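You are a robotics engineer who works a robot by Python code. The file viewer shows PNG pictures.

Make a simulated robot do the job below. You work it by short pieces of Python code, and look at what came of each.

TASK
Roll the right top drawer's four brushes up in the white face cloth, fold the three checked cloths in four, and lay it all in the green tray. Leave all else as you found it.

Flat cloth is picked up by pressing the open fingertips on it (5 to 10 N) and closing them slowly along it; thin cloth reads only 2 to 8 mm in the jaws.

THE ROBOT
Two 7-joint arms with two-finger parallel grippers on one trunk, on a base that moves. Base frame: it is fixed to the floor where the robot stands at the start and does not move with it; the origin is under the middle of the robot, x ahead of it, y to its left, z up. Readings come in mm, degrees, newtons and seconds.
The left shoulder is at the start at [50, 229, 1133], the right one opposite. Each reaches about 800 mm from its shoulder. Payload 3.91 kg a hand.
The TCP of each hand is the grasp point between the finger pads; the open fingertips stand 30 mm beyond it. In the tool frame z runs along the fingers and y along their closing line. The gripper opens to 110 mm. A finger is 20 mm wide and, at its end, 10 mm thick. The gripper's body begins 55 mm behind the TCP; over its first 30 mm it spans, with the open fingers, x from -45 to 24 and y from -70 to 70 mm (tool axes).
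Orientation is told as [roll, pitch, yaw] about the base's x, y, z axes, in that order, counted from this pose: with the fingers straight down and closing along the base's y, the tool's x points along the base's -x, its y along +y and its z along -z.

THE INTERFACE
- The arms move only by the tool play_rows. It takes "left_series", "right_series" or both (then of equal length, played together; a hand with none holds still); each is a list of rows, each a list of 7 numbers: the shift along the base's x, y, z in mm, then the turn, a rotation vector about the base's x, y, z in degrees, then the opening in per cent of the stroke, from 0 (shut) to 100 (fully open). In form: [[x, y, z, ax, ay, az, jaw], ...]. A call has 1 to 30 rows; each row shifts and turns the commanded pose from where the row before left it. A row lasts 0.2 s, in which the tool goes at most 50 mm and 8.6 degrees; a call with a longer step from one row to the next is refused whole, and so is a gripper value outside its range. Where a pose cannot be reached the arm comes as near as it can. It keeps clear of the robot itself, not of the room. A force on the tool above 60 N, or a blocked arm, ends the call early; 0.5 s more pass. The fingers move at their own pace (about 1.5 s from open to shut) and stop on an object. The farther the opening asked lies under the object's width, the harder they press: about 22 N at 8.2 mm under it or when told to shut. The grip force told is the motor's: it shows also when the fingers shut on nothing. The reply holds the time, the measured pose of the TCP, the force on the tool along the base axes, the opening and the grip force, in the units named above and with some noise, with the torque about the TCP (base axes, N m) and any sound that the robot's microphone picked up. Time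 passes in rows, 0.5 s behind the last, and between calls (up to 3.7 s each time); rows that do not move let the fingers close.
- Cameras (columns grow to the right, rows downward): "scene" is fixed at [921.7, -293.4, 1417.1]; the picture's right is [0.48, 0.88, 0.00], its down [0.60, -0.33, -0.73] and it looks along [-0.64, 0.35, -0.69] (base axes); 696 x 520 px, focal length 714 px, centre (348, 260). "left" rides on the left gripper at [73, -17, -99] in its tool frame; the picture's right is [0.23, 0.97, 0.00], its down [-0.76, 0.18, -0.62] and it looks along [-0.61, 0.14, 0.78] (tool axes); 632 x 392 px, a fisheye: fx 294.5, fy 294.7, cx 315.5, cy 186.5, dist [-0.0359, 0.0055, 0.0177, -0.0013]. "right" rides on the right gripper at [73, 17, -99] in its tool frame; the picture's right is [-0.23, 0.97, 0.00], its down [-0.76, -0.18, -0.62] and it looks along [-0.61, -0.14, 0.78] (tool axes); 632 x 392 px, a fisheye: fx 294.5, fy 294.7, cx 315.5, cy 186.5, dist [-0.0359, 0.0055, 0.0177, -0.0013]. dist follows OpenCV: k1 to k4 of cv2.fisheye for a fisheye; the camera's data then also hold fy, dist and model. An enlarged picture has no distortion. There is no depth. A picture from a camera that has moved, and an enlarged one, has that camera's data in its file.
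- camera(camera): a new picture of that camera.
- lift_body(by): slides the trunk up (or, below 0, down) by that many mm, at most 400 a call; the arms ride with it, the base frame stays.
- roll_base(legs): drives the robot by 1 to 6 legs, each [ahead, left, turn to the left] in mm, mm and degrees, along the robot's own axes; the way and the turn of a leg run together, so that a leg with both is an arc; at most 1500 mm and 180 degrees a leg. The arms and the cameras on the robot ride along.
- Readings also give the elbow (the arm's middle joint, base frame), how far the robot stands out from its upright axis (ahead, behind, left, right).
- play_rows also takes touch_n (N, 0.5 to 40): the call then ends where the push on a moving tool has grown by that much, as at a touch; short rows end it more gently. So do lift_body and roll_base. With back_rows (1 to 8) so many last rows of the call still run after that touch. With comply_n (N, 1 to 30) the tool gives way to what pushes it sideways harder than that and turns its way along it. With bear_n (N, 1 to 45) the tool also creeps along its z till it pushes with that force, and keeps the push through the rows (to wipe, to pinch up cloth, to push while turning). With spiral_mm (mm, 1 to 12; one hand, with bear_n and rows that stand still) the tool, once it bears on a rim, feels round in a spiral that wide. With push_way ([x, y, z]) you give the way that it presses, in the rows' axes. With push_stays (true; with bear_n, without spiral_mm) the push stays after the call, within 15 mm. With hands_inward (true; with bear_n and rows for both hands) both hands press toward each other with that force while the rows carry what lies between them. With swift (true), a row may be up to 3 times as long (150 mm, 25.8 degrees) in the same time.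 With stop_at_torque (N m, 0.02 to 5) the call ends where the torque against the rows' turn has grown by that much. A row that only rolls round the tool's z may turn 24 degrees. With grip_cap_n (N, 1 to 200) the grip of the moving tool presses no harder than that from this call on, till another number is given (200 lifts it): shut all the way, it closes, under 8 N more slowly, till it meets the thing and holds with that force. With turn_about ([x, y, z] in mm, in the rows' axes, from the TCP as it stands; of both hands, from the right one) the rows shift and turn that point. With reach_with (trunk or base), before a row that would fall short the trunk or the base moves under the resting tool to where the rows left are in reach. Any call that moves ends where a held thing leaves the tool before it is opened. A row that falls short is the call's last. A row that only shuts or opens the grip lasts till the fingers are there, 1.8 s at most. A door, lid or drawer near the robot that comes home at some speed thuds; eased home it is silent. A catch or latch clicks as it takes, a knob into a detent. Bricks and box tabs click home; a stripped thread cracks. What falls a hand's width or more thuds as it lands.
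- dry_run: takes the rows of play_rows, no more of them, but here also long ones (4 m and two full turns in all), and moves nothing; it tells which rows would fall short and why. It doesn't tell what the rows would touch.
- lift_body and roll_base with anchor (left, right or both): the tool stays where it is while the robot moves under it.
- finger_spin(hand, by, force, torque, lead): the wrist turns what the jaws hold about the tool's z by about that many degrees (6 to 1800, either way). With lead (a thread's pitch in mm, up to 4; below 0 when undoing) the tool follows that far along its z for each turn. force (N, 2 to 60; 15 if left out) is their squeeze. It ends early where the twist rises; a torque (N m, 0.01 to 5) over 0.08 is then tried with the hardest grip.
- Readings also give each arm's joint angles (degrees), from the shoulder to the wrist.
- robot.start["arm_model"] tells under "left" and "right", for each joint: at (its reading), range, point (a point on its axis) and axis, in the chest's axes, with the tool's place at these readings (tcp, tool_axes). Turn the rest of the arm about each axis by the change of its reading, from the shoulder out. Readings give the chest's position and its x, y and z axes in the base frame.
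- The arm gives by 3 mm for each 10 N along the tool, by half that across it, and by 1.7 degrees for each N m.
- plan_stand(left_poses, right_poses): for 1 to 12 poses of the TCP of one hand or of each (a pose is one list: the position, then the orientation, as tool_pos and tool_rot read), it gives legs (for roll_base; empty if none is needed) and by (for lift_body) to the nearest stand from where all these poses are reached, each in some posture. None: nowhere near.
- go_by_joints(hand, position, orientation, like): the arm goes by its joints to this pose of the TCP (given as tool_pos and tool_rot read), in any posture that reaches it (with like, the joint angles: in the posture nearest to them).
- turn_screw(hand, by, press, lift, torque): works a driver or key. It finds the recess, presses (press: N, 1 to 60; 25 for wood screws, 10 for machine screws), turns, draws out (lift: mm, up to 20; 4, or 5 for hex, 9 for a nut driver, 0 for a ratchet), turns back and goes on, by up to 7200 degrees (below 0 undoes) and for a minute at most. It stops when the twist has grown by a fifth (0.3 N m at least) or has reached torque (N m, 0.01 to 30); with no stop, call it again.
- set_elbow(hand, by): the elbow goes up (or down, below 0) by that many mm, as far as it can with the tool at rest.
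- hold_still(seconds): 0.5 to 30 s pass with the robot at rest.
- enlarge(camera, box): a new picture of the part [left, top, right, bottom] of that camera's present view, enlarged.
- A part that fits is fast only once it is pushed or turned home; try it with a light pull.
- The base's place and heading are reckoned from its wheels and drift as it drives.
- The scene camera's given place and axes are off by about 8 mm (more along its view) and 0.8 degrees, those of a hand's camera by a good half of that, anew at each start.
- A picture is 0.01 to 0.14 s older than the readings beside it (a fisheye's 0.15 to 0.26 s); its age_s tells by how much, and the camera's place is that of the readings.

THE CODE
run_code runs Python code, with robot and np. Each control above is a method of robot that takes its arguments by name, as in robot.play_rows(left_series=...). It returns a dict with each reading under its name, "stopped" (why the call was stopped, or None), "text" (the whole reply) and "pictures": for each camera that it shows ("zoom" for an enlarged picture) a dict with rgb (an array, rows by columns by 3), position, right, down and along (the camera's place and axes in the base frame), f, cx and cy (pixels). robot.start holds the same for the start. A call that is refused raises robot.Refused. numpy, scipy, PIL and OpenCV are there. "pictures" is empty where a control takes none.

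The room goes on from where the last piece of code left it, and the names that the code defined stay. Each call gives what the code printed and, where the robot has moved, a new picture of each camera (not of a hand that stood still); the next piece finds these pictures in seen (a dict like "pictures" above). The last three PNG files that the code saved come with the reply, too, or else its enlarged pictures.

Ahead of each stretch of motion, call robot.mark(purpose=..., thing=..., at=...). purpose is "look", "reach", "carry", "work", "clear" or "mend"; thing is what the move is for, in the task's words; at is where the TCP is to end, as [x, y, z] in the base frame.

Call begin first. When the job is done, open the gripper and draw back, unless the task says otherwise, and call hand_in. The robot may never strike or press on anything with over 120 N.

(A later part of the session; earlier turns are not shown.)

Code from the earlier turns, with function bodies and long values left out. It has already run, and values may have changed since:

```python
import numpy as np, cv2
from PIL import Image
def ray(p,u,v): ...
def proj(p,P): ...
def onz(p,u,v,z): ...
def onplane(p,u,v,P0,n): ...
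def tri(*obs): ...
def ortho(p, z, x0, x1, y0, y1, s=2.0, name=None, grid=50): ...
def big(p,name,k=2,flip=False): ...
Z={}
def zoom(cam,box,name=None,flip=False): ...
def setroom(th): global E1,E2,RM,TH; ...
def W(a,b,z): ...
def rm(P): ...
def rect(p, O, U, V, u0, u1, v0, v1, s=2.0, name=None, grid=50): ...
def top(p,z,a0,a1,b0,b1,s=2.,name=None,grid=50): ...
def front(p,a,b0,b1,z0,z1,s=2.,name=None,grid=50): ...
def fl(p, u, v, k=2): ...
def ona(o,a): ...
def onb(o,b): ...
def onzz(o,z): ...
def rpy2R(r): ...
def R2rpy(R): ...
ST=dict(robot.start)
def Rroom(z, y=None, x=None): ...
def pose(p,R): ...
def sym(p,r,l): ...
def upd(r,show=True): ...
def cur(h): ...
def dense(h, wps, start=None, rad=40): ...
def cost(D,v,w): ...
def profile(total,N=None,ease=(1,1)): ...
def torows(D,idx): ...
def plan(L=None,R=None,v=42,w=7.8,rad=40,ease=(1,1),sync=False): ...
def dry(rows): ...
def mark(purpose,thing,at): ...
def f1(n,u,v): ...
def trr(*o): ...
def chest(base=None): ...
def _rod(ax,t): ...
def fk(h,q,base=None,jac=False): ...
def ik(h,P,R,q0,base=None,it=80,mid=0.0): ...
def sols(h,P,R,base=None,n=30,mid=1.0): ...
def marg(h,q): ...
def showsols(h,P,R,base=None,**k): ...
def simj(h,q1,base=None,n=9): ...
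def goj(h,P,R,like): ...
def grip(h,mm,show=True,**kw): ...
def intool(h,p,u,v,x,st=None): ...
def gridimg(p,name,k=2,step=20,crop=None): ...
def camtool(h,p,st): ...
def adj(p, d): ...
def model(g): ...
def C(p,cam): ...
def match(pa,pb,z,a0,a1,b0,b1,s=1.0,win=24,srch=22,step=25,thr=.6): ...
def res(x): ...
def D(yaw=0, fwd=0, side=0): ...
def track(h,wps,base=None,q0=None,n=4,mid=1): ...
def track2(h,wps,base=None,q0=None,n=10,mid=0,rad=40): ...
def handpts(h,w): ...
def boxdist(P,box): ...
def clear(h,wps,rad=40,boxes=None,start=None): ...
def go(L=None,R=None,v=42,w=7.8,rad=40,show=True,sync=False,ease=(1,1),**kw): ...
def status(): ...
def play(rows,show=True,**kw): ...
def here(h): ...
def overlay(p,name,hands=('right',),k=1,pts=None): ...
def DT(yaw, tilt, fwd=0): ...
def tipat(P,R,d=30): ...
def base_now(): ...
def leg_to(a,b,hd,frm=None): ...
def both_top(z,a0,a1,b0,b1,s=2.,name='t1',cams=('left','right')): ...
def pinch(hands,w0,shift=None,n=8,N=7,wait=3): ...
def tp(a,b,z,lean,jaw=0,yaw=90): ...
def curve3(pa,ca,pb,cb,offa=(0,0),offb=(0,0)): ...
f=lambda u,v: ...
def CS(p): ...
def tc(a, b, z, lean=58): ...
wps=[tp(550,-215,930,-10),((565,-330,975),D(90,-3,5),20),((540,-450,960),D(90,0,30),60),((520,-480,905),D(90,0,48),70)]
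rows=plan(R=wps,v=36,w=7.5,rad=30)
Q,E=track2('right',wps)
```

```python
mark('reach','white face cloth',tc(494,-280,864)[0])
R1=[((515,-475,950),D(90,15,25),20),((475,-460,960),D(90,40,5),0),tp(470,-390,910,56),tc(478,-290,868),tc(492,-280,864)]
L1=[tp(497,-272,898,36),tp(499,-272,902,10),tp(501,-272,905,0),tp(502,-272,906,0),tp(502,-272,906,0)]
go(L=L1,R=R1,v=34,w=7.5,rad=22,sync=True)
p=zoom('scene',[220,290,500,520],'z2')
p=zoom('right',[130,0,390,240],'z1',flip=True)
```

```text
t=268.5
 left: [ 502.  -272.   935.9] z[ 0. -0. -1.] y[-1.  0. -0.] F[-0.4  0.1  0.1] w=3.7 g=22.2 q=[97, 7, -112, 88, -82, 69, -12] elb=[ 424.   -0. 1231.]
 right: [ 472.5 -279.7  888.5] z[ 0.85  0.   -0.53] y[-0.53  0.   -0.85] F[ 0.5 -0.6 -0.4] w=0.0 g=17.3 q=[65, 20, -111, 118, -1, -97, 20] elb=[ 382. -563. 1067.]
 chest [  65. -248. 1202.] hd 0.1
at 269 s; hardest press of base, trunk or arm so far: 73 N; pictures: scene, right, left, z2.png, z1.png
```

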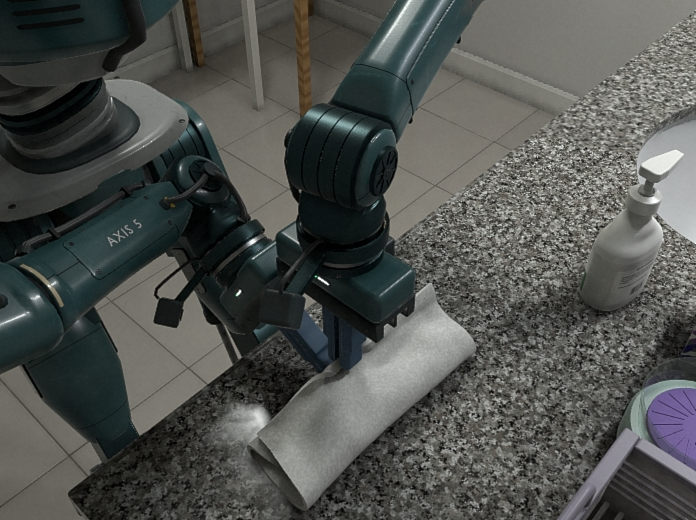

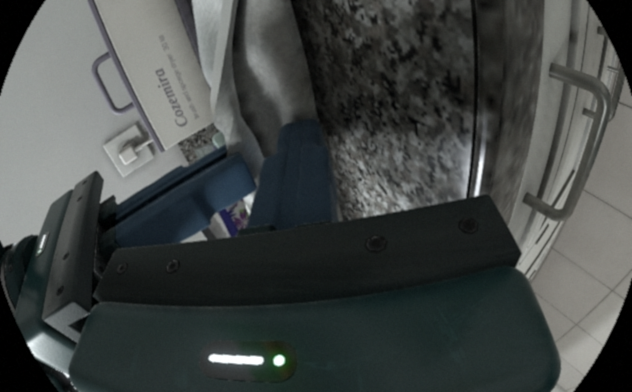

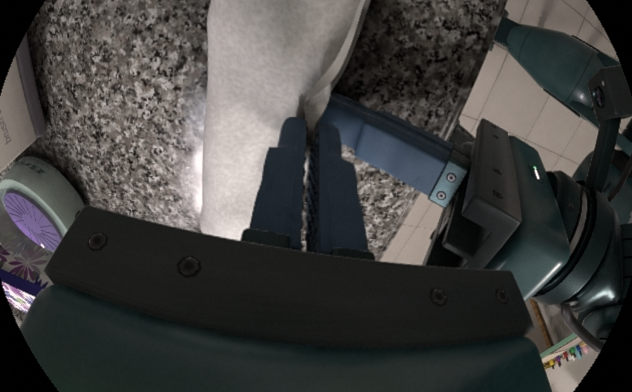

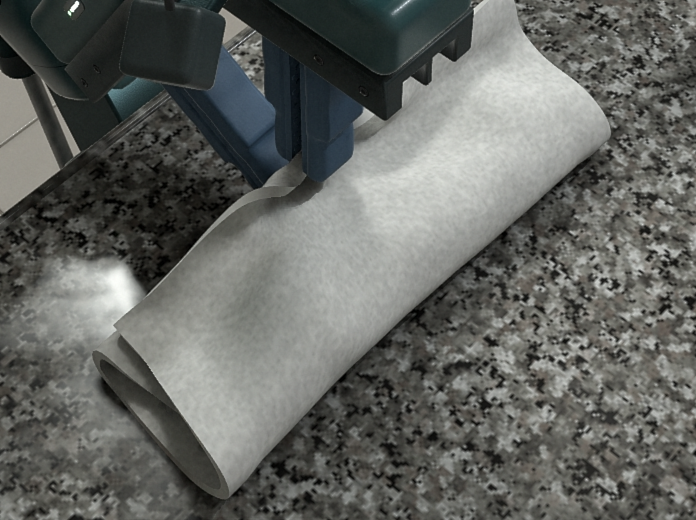

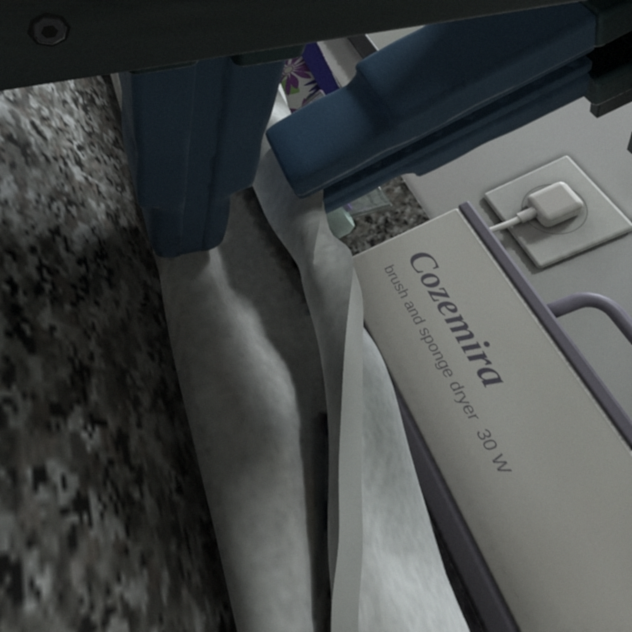

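```python
def enh(p,name,g=2.2,flip=True,lo=0):
    a=np.clip((p['rgb'].astype(float)-lo)*g,0,255).astype(np.uint8); im=Image.fromarray(a)
    (im.rotate(180) if flip else im).resize((948,948) if a.shape[0]==a.shape[1] else (1044,780),Image.LANCZOS).save(name+'.png')
enh(zoom('right',[200,10,340,200]),'z1',2.4,lo=10)
```

```text
at 269 s; hardest press of base, trunk or arm so far: 73 N; pictures: z1.png
```

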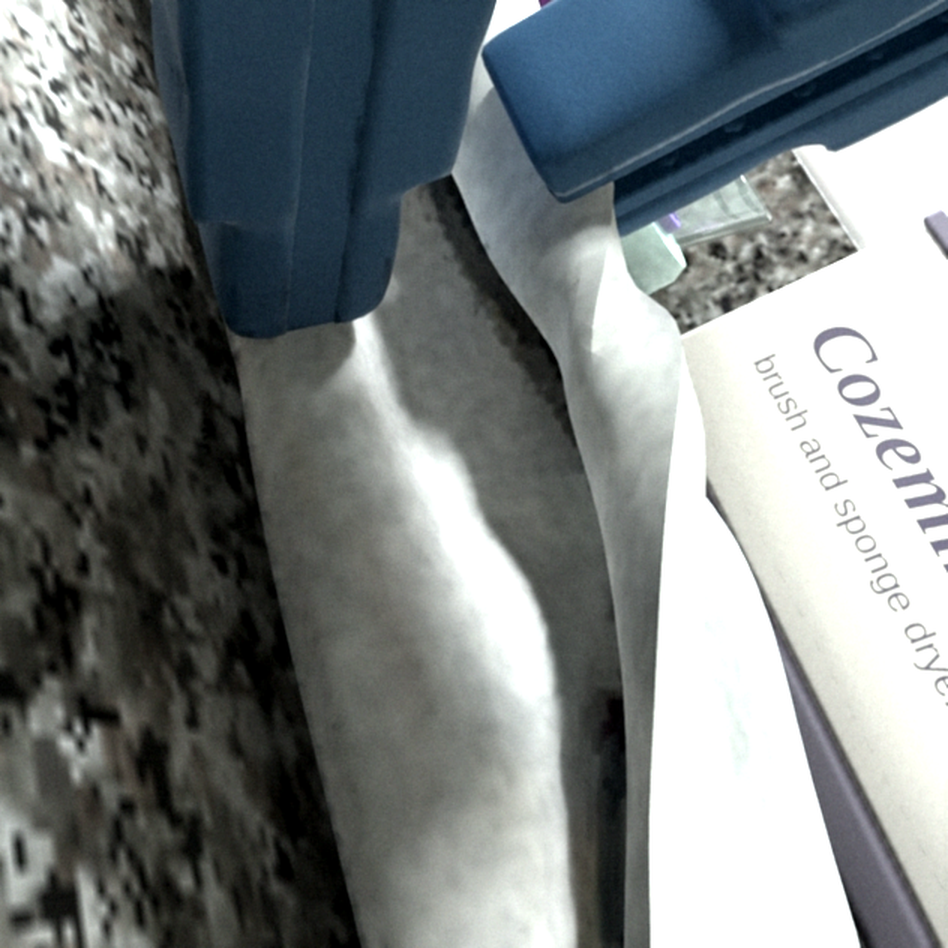

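```python
mark('work','white face cloth',tc(514,-298,873)[0])
go(R=[tc(491,-298,864),tc(497,-298,864.5),tc(514,-298,873)],L=[tp(504,-272,911,0),tp(505,-272,914,0),tp(507,-272,917,0)],v=6,rad=4,sync=True)
p=zoom('scene',[220,290,500,520],'z2')
enh(zoom('right',[170,0,370,220]),'z1',1.8,lo=10)
both_top(878,440,660,-420,-130,3.,'t1',cams=('left',))
```

```text
t=270.7
 left: [ 507.3 -271.6  946.7] z[ 0.  0. -1.] y[-1.  0.  0.] F[-0.1  0.3  0.2] w=3.7 g=22.3 q=[98, 7, -111, 86, -81, 70, -14] elb=[ 423.   -1. 1235.]
 right: [ 493.9 -298.3  897.5] z[ 0.85  0.   -0.53] y[-0.53 -0.   -0.85] F[ 0.1 -0.3 -0.5] w=0.0 g=17.5 q=[67, 24, -110, 118, 0, -93, 18] elb=[ 380. -583. 1080.]
 chest [  65. -248. 1202.] hd 0.1
at 271 s; hardest press of base, trunk or arm so far: 73 N; pictures: scene, right, left, z2.png, z1.png, t1.png
```

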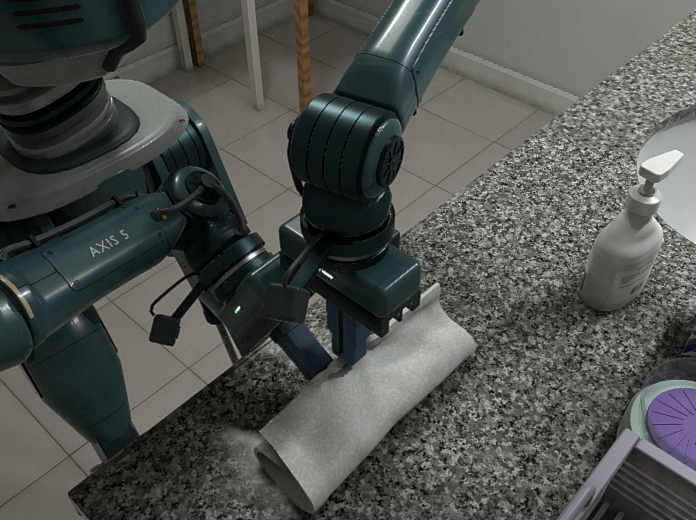

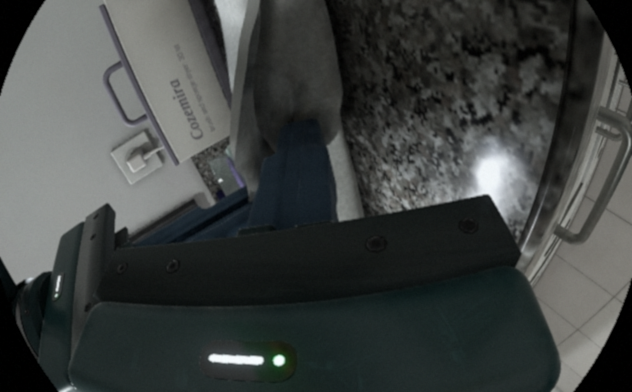

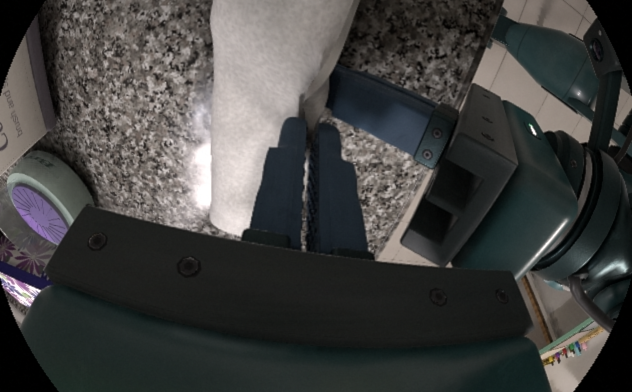

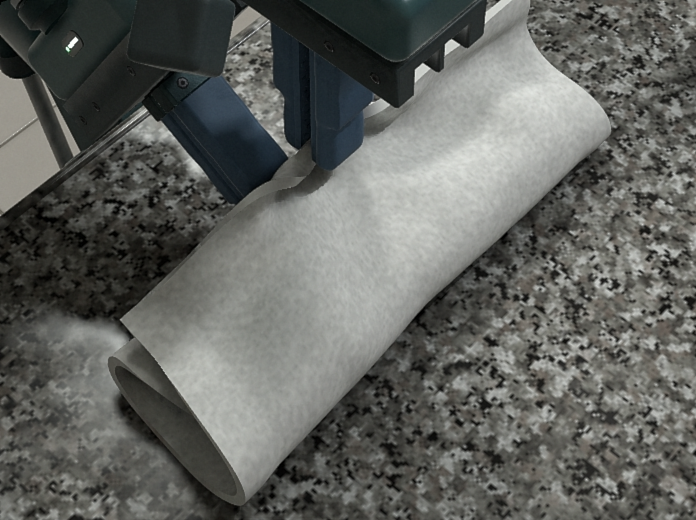

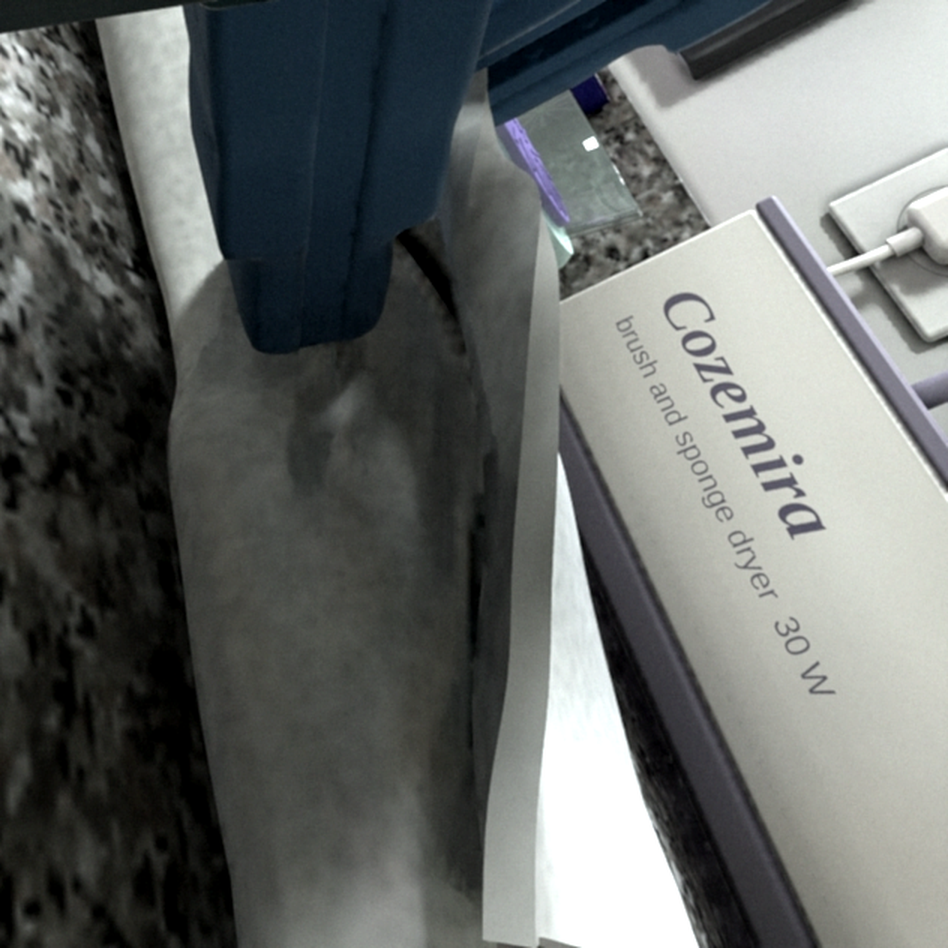

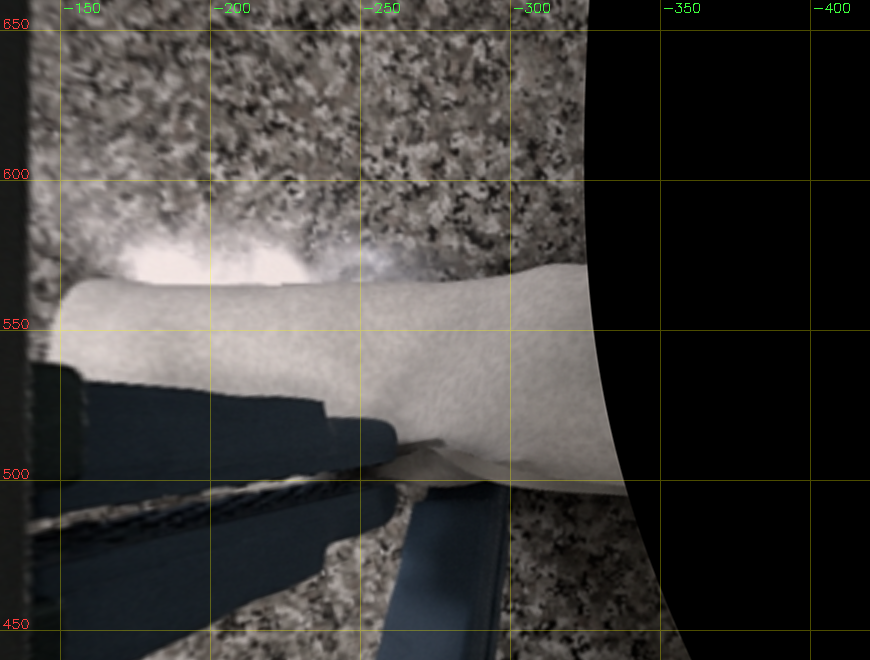

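```python
go(R=[tc(524,-298,880)],v=5,rad=4,show=False)
p=zoom('scene',[220,290,500,520],'z2')
mark('work','white face cloth',tc(516,-244,874)[0])
go(R=[tc(503,-298,880),tc(488,-292,866),tc(488,-246,864),tc(498,-244,864.5)],L=[tp(506,-272,916,-2),tp(505,-272,914,-6),tp(505,-272,914,-8),tp(505,-272,914,-8)],v=16,rad=6,sync=True,show=False)
p=zoom('scene',[220,290,500,520],'z3')
go(R=[tc(517,-244,874)],v=5,rad=4)
p=zoom('scene',[220,290,500,520],'z1')
```

```text
t=276.2
 left: [ 506.9 -272.2  942.4] z[-0.14  0.   -0.99] y[-0.99 -0.    0.14] F[0.  0.3 0.4] w=3.7 g=22.2 q=[94, 6, -109, 79, -74, 75, -21] elb=[ 424.   -7. 1218.]
 right: [ 496.8 -243.9  899.2] z[ 0.85  0.   -0.53] y[-0.53  0.   -0.85] F[ 0.2 -0.4 -0.7] w=0.0 g=17.6 q=[66, 14, -107, 111, 3, -96, 17] elb=[ 391. -532. 1069.]
 chest [  65. -248. 1201.] hd 0.1
at 276 s; hardest press of base, trunk or arm so far: 73 N; pictures: scene, right, left, z2.png, z3.png, z1.png
```

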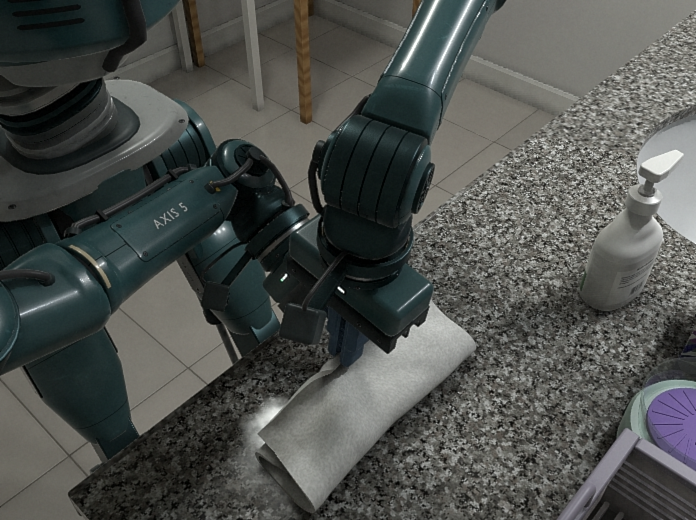

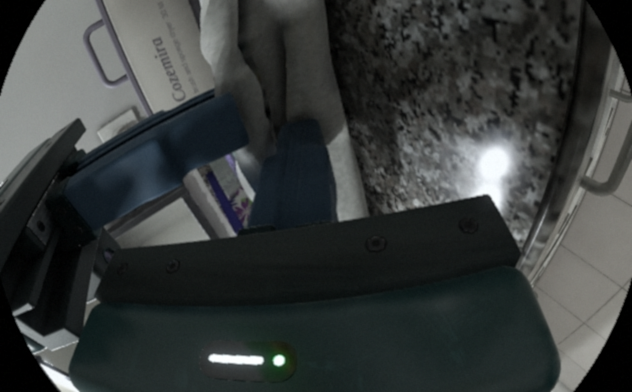

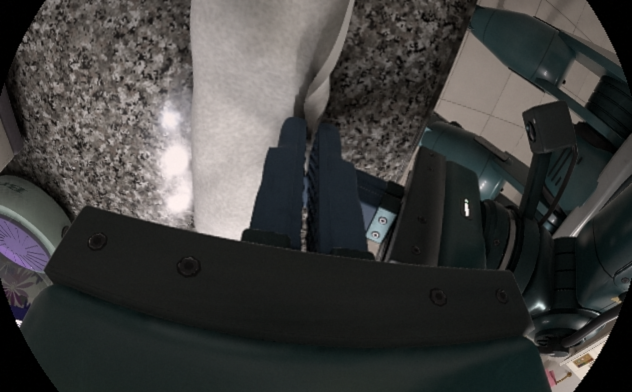

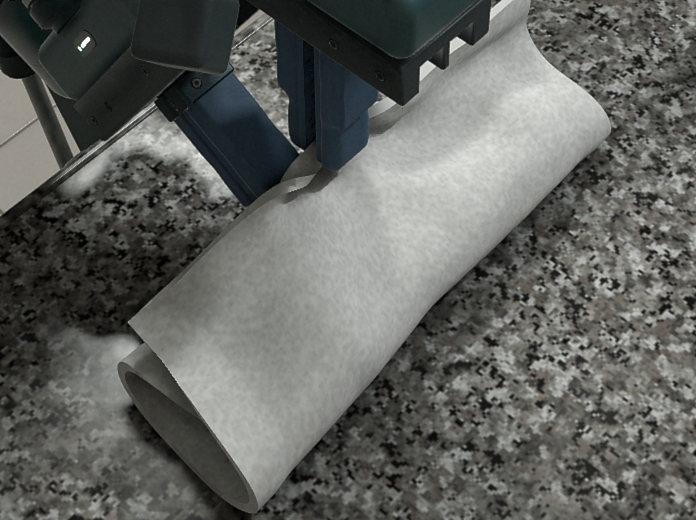

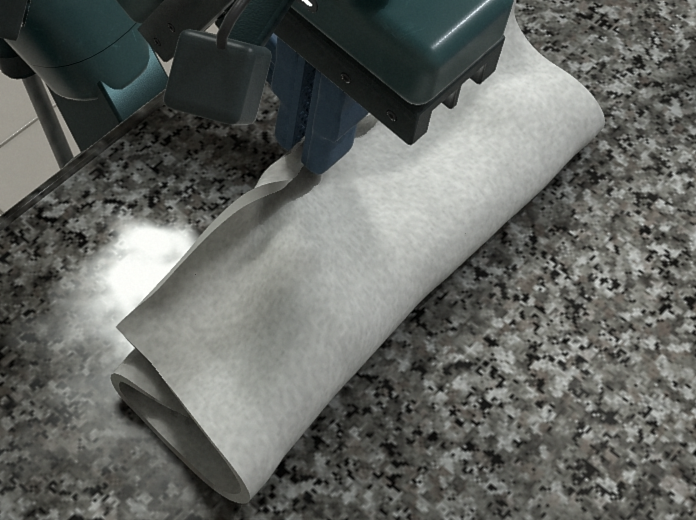

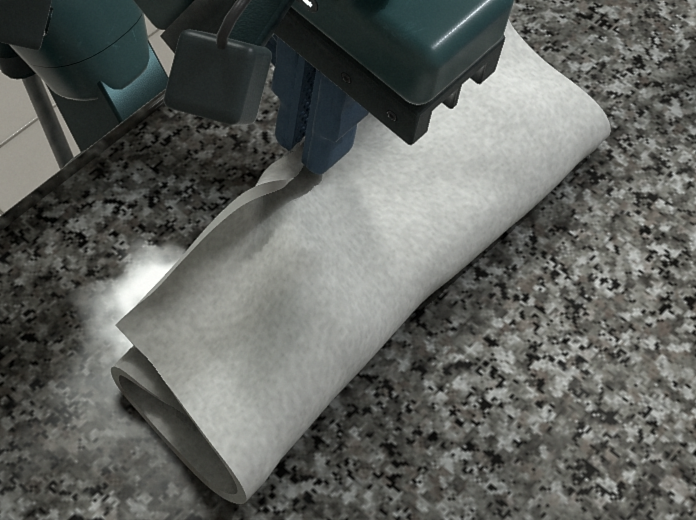

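```python
mark('work','white face cloth',tp(497,-272,906,0)[0])
go(R=[tc(499,-244,864.5),tc(499,-244,864.5)],L=[tp(503,-272,912,-6),tp(497,-272,906,-3)],v=8,rad=4,sync=True,show=False)
p=zoom('scene',[220,290,500,520],'z2')
mark('clear','white face cloth',(520,-200,1010))
play({'left_series':[[*map(float,RM@np.array([3,0,1.])),0,0,0,24/1.1]]+[[0,0,0,0,0,0,24/1.1]]},show=False)
go(L=[tp(503,-272,940,-3,24),((520,-235,1005),D(90),24)],v=24,rad=15,ease=(2,1))
p=zoom('scene',[220,290,500,520],'z1')
```

```text
t=279.8
 left: [ 520.1 -235.2 1005.1] z[ 0.  0. -1.] y[-1. -0.  0.] F[-0.4  0.   0.2] w=23.6 g=0.0 q=[104, 14, -108, 90, -76, 75, -18] elb=[ 413.   36. 1268.]
 right: [ 479.  -244.1  888.6] z[ 0.85  0.   -0.53] y[-0.53  0.   -0.85] F[ 0.9 -0.5 -0.4] w=0.0 g=17.6 q=[64, 13, -109, 112, 1, -98, 19] elb=[ 387. -529. 1059.]
 chest [  65. -248. 1201.] hd 0.1
at 280 s; hardest press of base, trunk or arm so far: 73 N; pictures: scene, right, left, z2.png, z1.png
```

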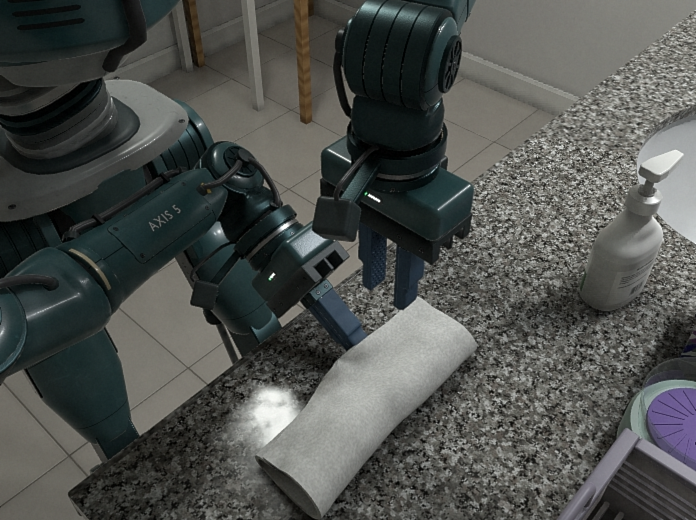

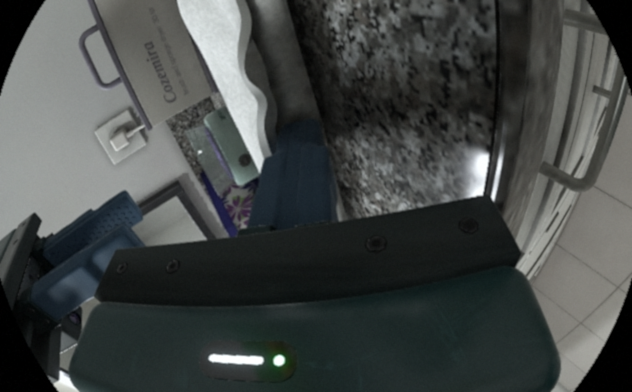

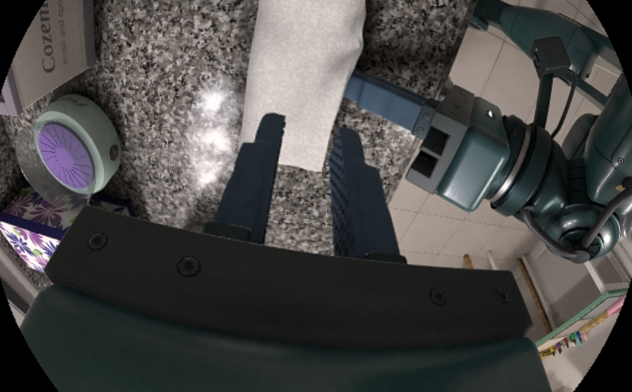

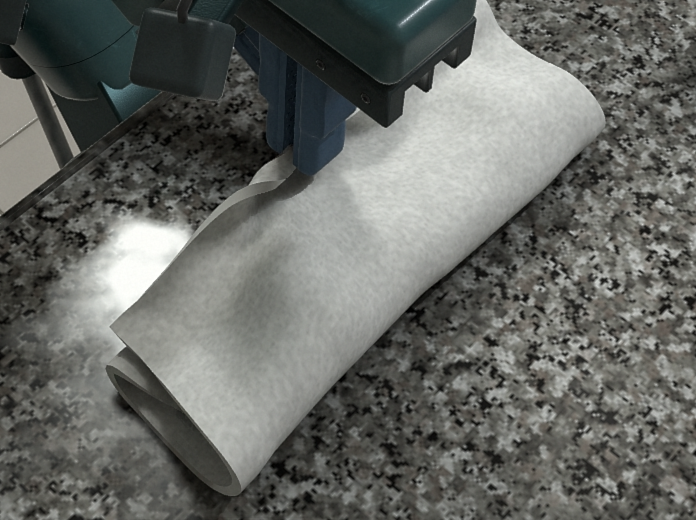

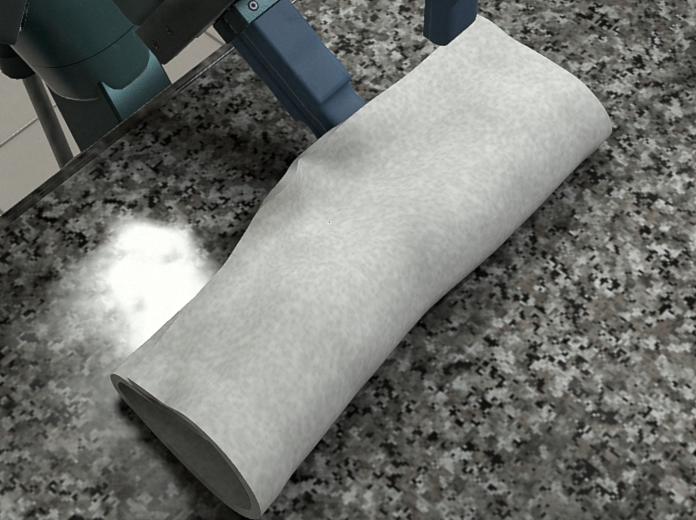

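```python
both_top(880,440,660,-420,-130,3.,'t1',cams=('left',))
Image.fromarray(top(CS(robot.camera(camera='scene')['pictures']['scene']),880,440,660,-420,-130,3.)).save('t2.png')
enh(zoom('right',[150,0,370,220]),'z1',1.6,lo=10)
```

```text
at 280 s; hardest press of base, trunk or arm so far: 73 N; pictures: t1.png, t2.png, z1.png
```

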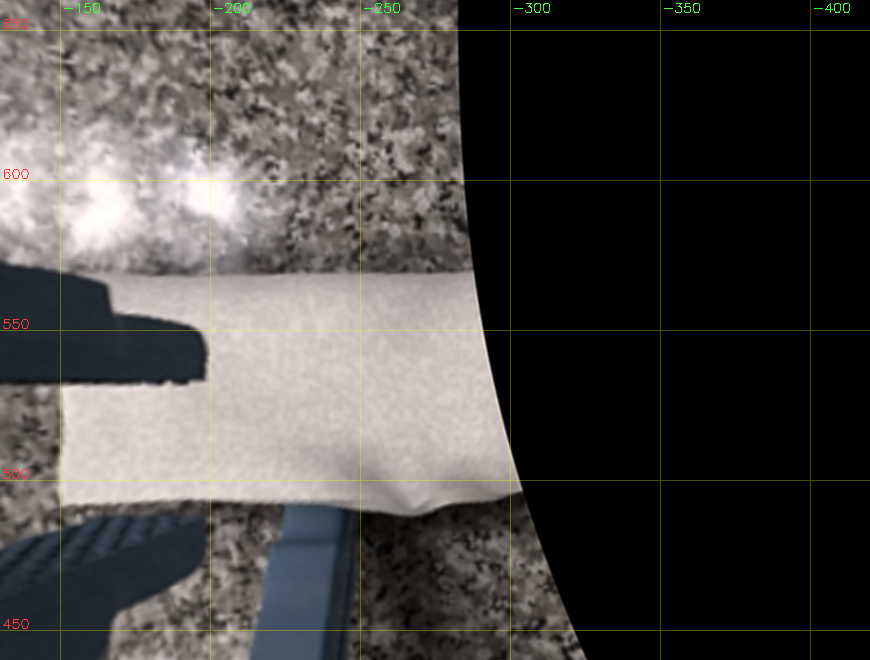

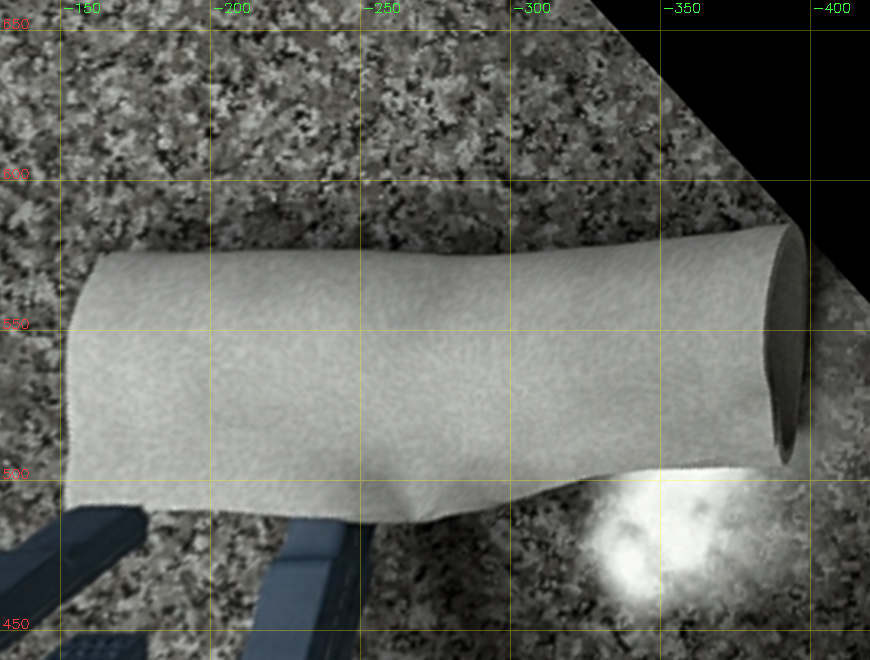

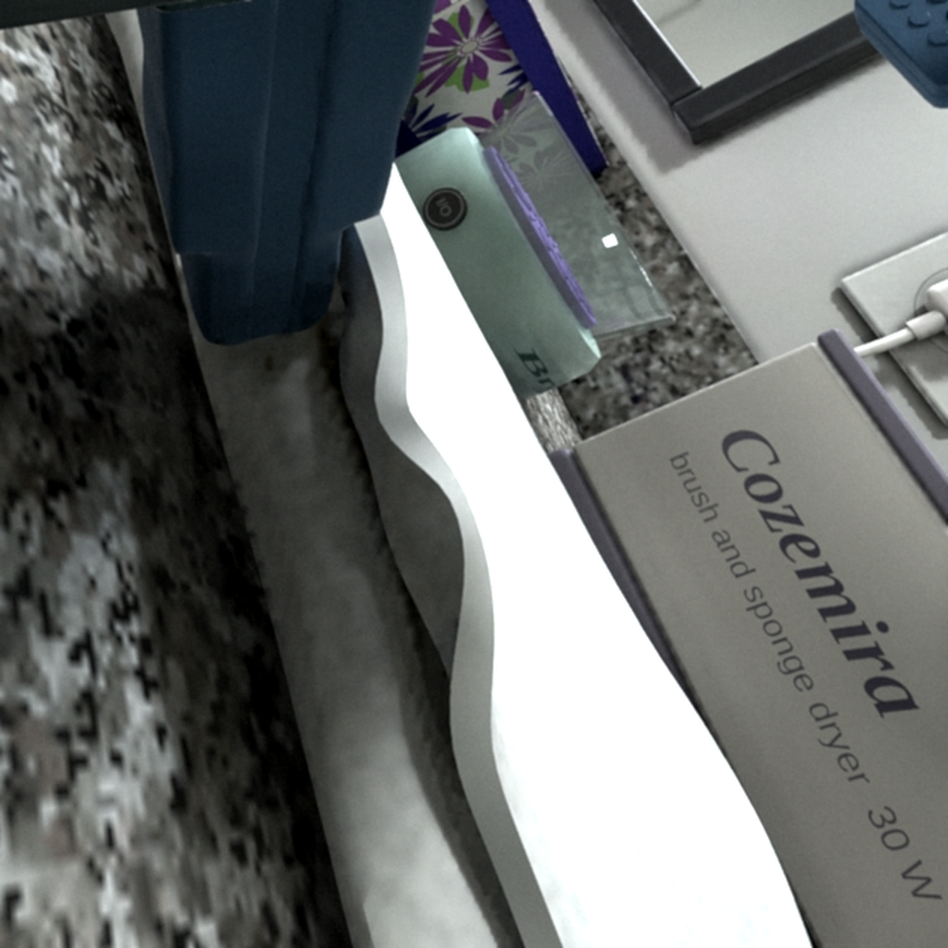

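```python
zoom('left',[440,100,632,392],'z1',flip=True)
zoom('right',[20,120,260,330],'z2',flip=True)
zoom('left',[0,0,632,100],'z3',flip=True)
```

```text
at 280 s; hardest press of base, trunk or arm so far: 73 N; pictures: z1.png, z2.png, z3.png
```

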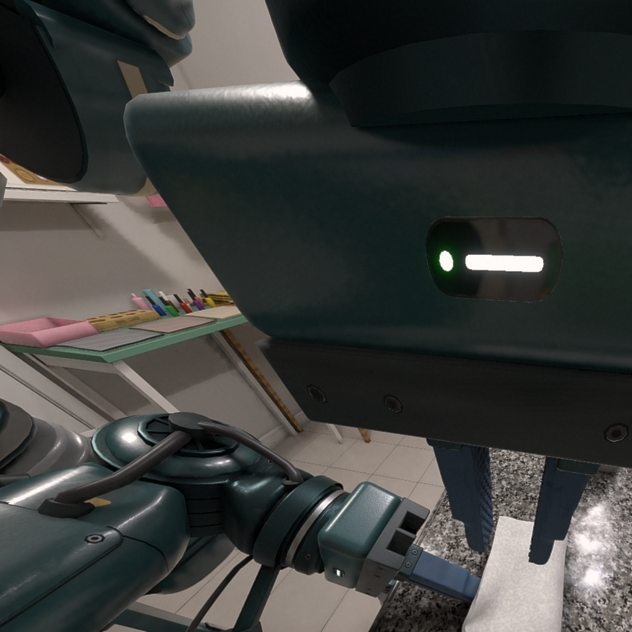

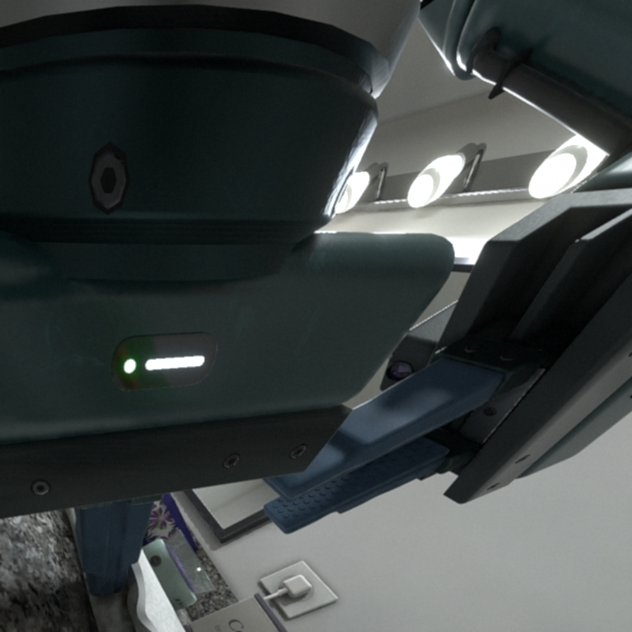

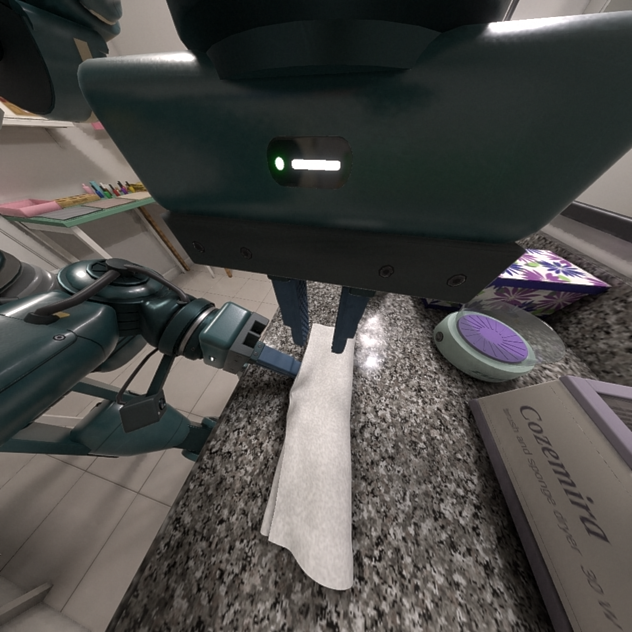

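```python
Rl=Rroom((-0.1,-0.95,-0.3),x=(-1,0.1,0))
wps=[tc(466,-246,868),tp(455,-300,915,52),((450,-450,1010),D(50,20,-15),30),((440,-570,1090),Rl,70)]
rows=plan(R=wps,v=40,w=7.8,rad=40); d=dry(rows)
Q,E=track2('right',wps); print(np.round(Q[::5]).astype(int),np.round(E[::5],1))
```

```text
20 rows: every row is in reach
[[  64   13 -109  112    1  -98   19]
 [  63   13 -110  114    0 -101   19]
 [  63   14 -110  118    0 -104   20]
 [  64   18 -108  125    3 -105   18]
 [  66   24 -106  132    8 -105   17]
 [  67   36  -88  137   32 -110   21]
 [  69   48  -71  133   58 -112   23]
 [ 111   38 -118  128   76 -114   59]
 [ 126   21 -146  116   95 -114   78]] [0.  0.  0.  0.1 0.1 0.  0.  0.2 0.1]
at 280 s; hardest press of base, trunk or arm so far: 73 N; pictures: scene
```

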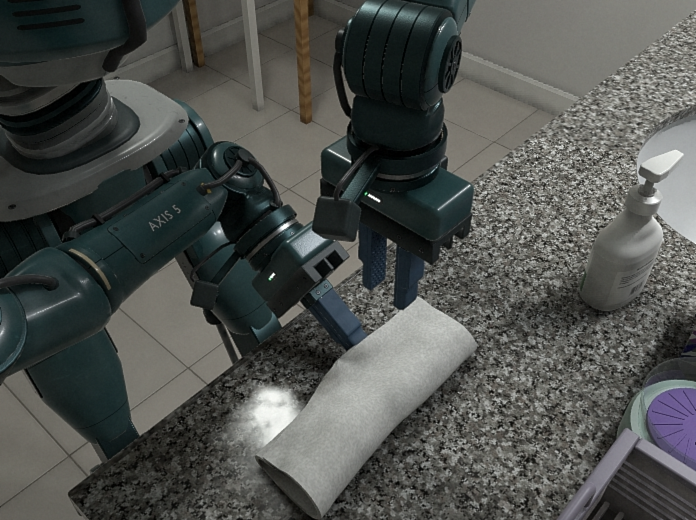

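```python
Rl=Rroom((0.72,-0.62,-0.3),x=(0,0,-1))
wps=[tc(466,-246,868),tp(455,-300,920,55),((470,-440,1010),D(60,58,-5),30),((520,-600,1075),Rl,70)]
rows=plan(R=wps,v=40,w=7.8,rad=40); d=dry(rows)
Q,E=track2('right',wps); print(np.round(Q[::5]).astype(int),np.round(E[::5],1))
pos,rot,jaw=dense('right',wps)
for i in range(0,len(pos),40): print(rm(pos[i]).round(0), rm(pos[i]+rot[i].as_matrix()@np.array([98,17,-99])).round(0))
print(ST['text'][-600:])
```

```text
20 rows: right hand would fall short: row 7, 8 (row 7: joint 4 at its end (1 is at the shoulder); short by 15.0 mm and 2.0 degrees; another posture of the arm reaches the last pose; with reach_with the robot looks for a place from which the rows are in reach)
[[  64   13 -109  112    1  -98   19]
 [  63   13 -110  114    0 -101   19]
 [  63   14 -110  118    0 -104   20]
 [  64   17 -109  125    2 -106   19]
 [  67   23 -108  132    4 -106   18]
 [  69   40 -103  141    4 -101   24]
 [  72   58  -97  143    8  -89   29]
 [  65   65  -89  143   -4  -97   64]
 [  63   65  -76  134    3 -107   96]] [ 0.   0.   0.   0.1  0.1  0.  18.7  0.   0. ]
[ 479. -244.  889.] [ 386. -342.  926.]
[ 466. -245.  890.] [ 373. -343.  928.]
[ 453. -248.  893.] [ 360. -346.  931.]
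[ 444. -259.  903.] [ 351. -357.  942.]
[ 437. -278.  919.] [ 345. -376.  960.]
[ 435. -302.  936.] [ 344. -400.  979.]
[ 446. -356.  966.] [ 344. -448.  993.]
[ 462. -412.  995.] [ 349. -494. 1008.]
[ 480. -472. 1023.] [ 350. -520. 1001.]
[ 500. -536. 1049.] [ 375. -512.  989.]
[ 520. -600. 1075.] [ 437. -506. 1011.]
gles: [109.7, 41.4, -99.8, 87.1, -75.5, 93.8, -134.8]
left_elbow: [282.0, 419.0, 1211.9]
right_tool_pos: [384.6, -252.4, 1065.2]
right_tool_rot: [-0.2, -0.3, -0.1]
right_force: [0.0, 0.0, 0.0]
right_torque: [0.0, 0.0, 0.0]
right_grip_width: 110.0
right_grasp_force: 0.0
right_joint angles: [-23.5, 137.1, 30.3, 116.2, -51.8, 71.0, -137.9]
right_elbow: [158.9, -432.9, 1340.1]
trunk travel left (down, up): [-353.0, 150.0]
robot x, y, heading: [0.6, 1.5, -0.3]
stands out: [560.0, 300.0, 480.0, 510.0]
chest position: [0.0, -0.1, 1132.5]
chest axes: [[1.0, 0.0, 0.0], [0.0, 1.0, 0.0], [0.0, 0.0, 1.0]]
at 280 s; hardest press of base, trunk or arm so far: 73 N; pictures: scene
```

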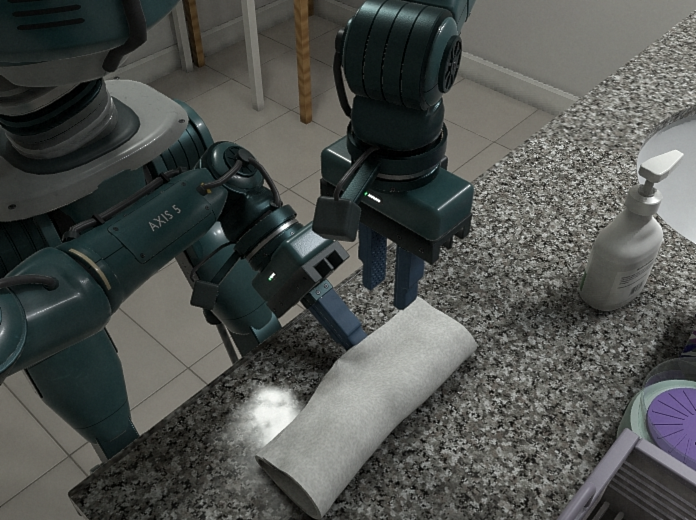

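```python
mark('look','three checked cloths',(565,-610,1085))
wps=[tc(468,-246,868),tp(465,-310,925,52),((525,-450,1000),D(60,52,-5),30),((565,-610,1085),Rl,70)]
go(R=wps,v=40,w=7.8,rad=40)
zoom('right',[0,0,632,200],'z1',flip=True)
```

```text
t=284.5
 left: [ 520.  -235.5 1005.1] z[ 0.  0. -1.] y[-1.  0.  0.] F[-0.4  0.1  0.3] w=23.6 g=0.2 q=[104, 14, -109, 90, -76, 75, -18] elb=[ 413.   36. 1268.]
 right: [ 564.4 -610.  1085. ] z[ 0.72 -0.62 -0.3 ] y[0.65 0.76 0.  ] F[ 1.1 -0.4 -0.4] w=70.4 g=0.1 q=[64, 63, -73, 125, 5, -101, 92] elb=[ 262. -743. 1138.]
 chest [  65. -248. 1202.] hd 0.1
at 284 s; hardest press of base, trunk or arm so far: 73 N; pictures: scene, right, z1.png
```

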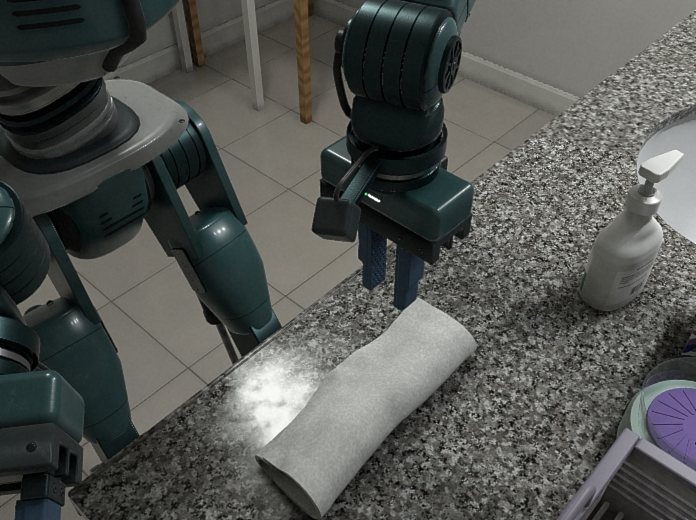

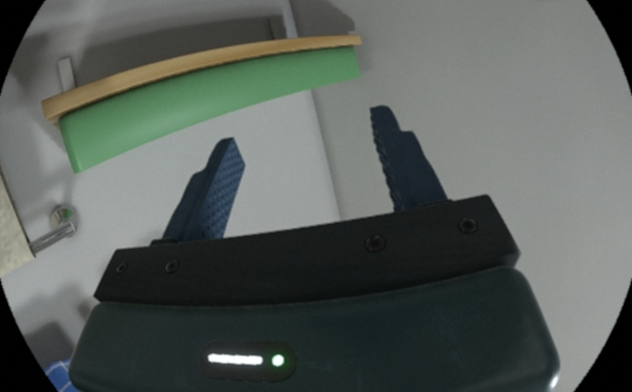

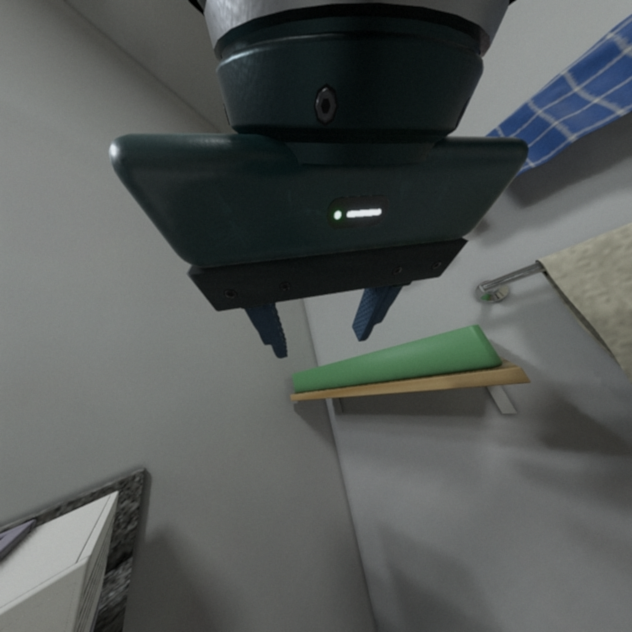

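```python
zoom('right',[0,220,170,392],'z1',flip=True)
zoom('right',[0,300,40,392],'z2',flip=True)
zoom('right',[0,150,60,392],'z3',flip=True)
```

```text
at 284 s; hardest press of base, trunk or arm so far: 73 N; pictures: z1.png, z2.png, z3.png
```

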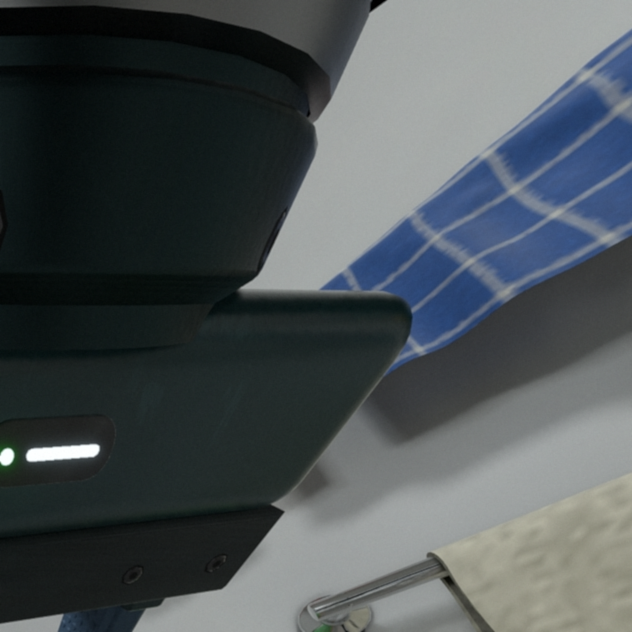

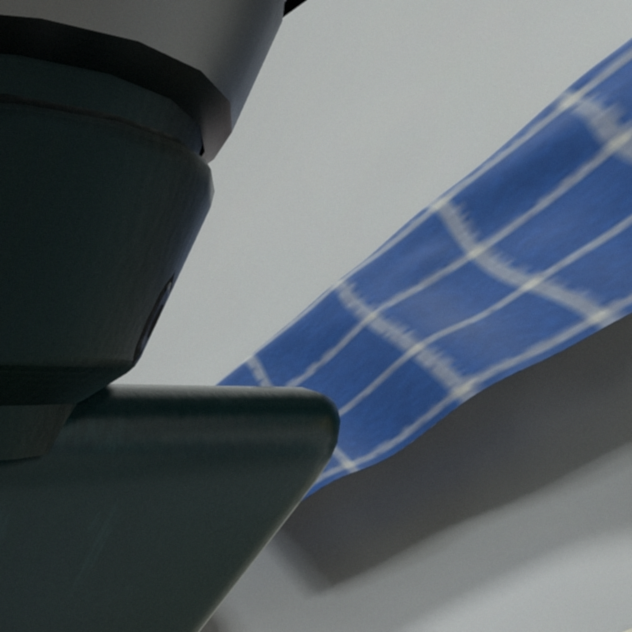

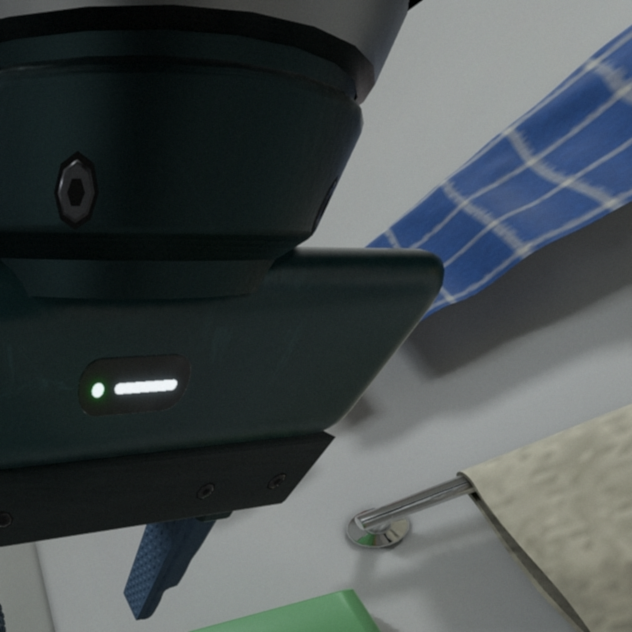

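```python
zoom('right',[0,0,150,392],'z1',flip=True)
zoom('right',[0,250,330,392],'z2',flip=True)
print([ (k, Z[k]['f'], rm(Z[k]['along']).round(2)) for k in ('z1','z2')])
```

```text
[('z1', 147.3, array([ 0.61, -0.71,  0.34])), ('z2', 286.6, array([ 0.61, -0.71,  0.34]))]
at 284 s; hardest press of base, trunk or arm so far: 73 N; pictures: z1.png, z2.png
```

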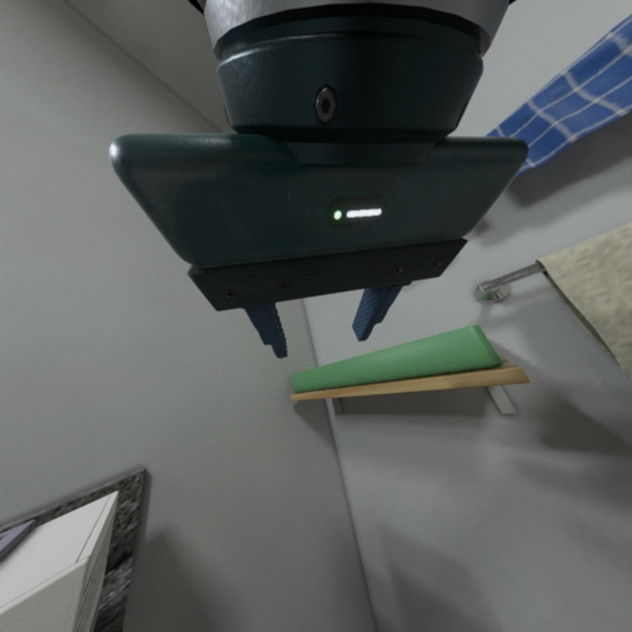

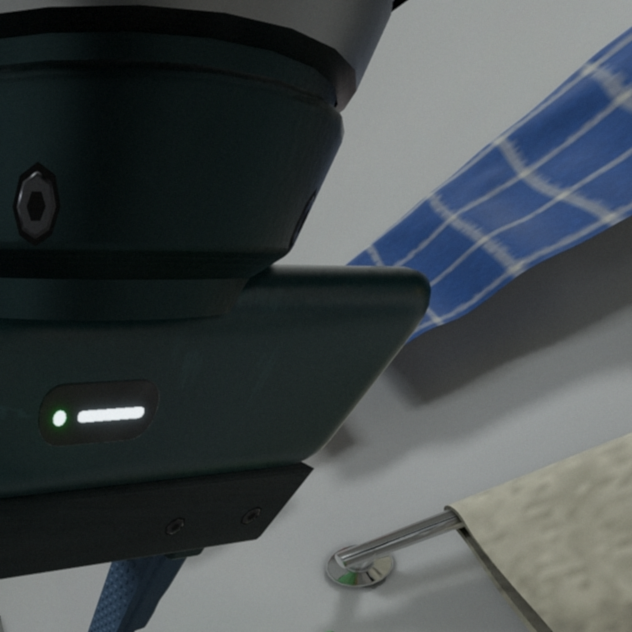

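```python
Rl2=Rroom((0.25,-0.85,0.45),x=(0,0,1))
wps=[((520,-250,1130),D(90,10,-55),70),((500,-260,1270),Rl2,100)]
rows=plan(L=wps,v=40,w=8,rad=60); d=dry(rows)
Q,E=track2('left',wps); print(np.round(Q[::5]).astype(int),np.round(E[::5],1))
```

```text
17 rows: every row is in reach
[[ 104   14 -109   90  -76   75  -18]
 [ 102   30  -99  102  -76   58  -18]
 [  95   42  -89  110  -72   38  -23]
 [  78   47  -74  116  -61   16  -36]
 [  49   32  -45  118  -54    8  -56]] [0. 0. 0. 0. 0.]
at 284 s; hardest press of base, trunk or arm so far: 73 N; pictures: scene
```

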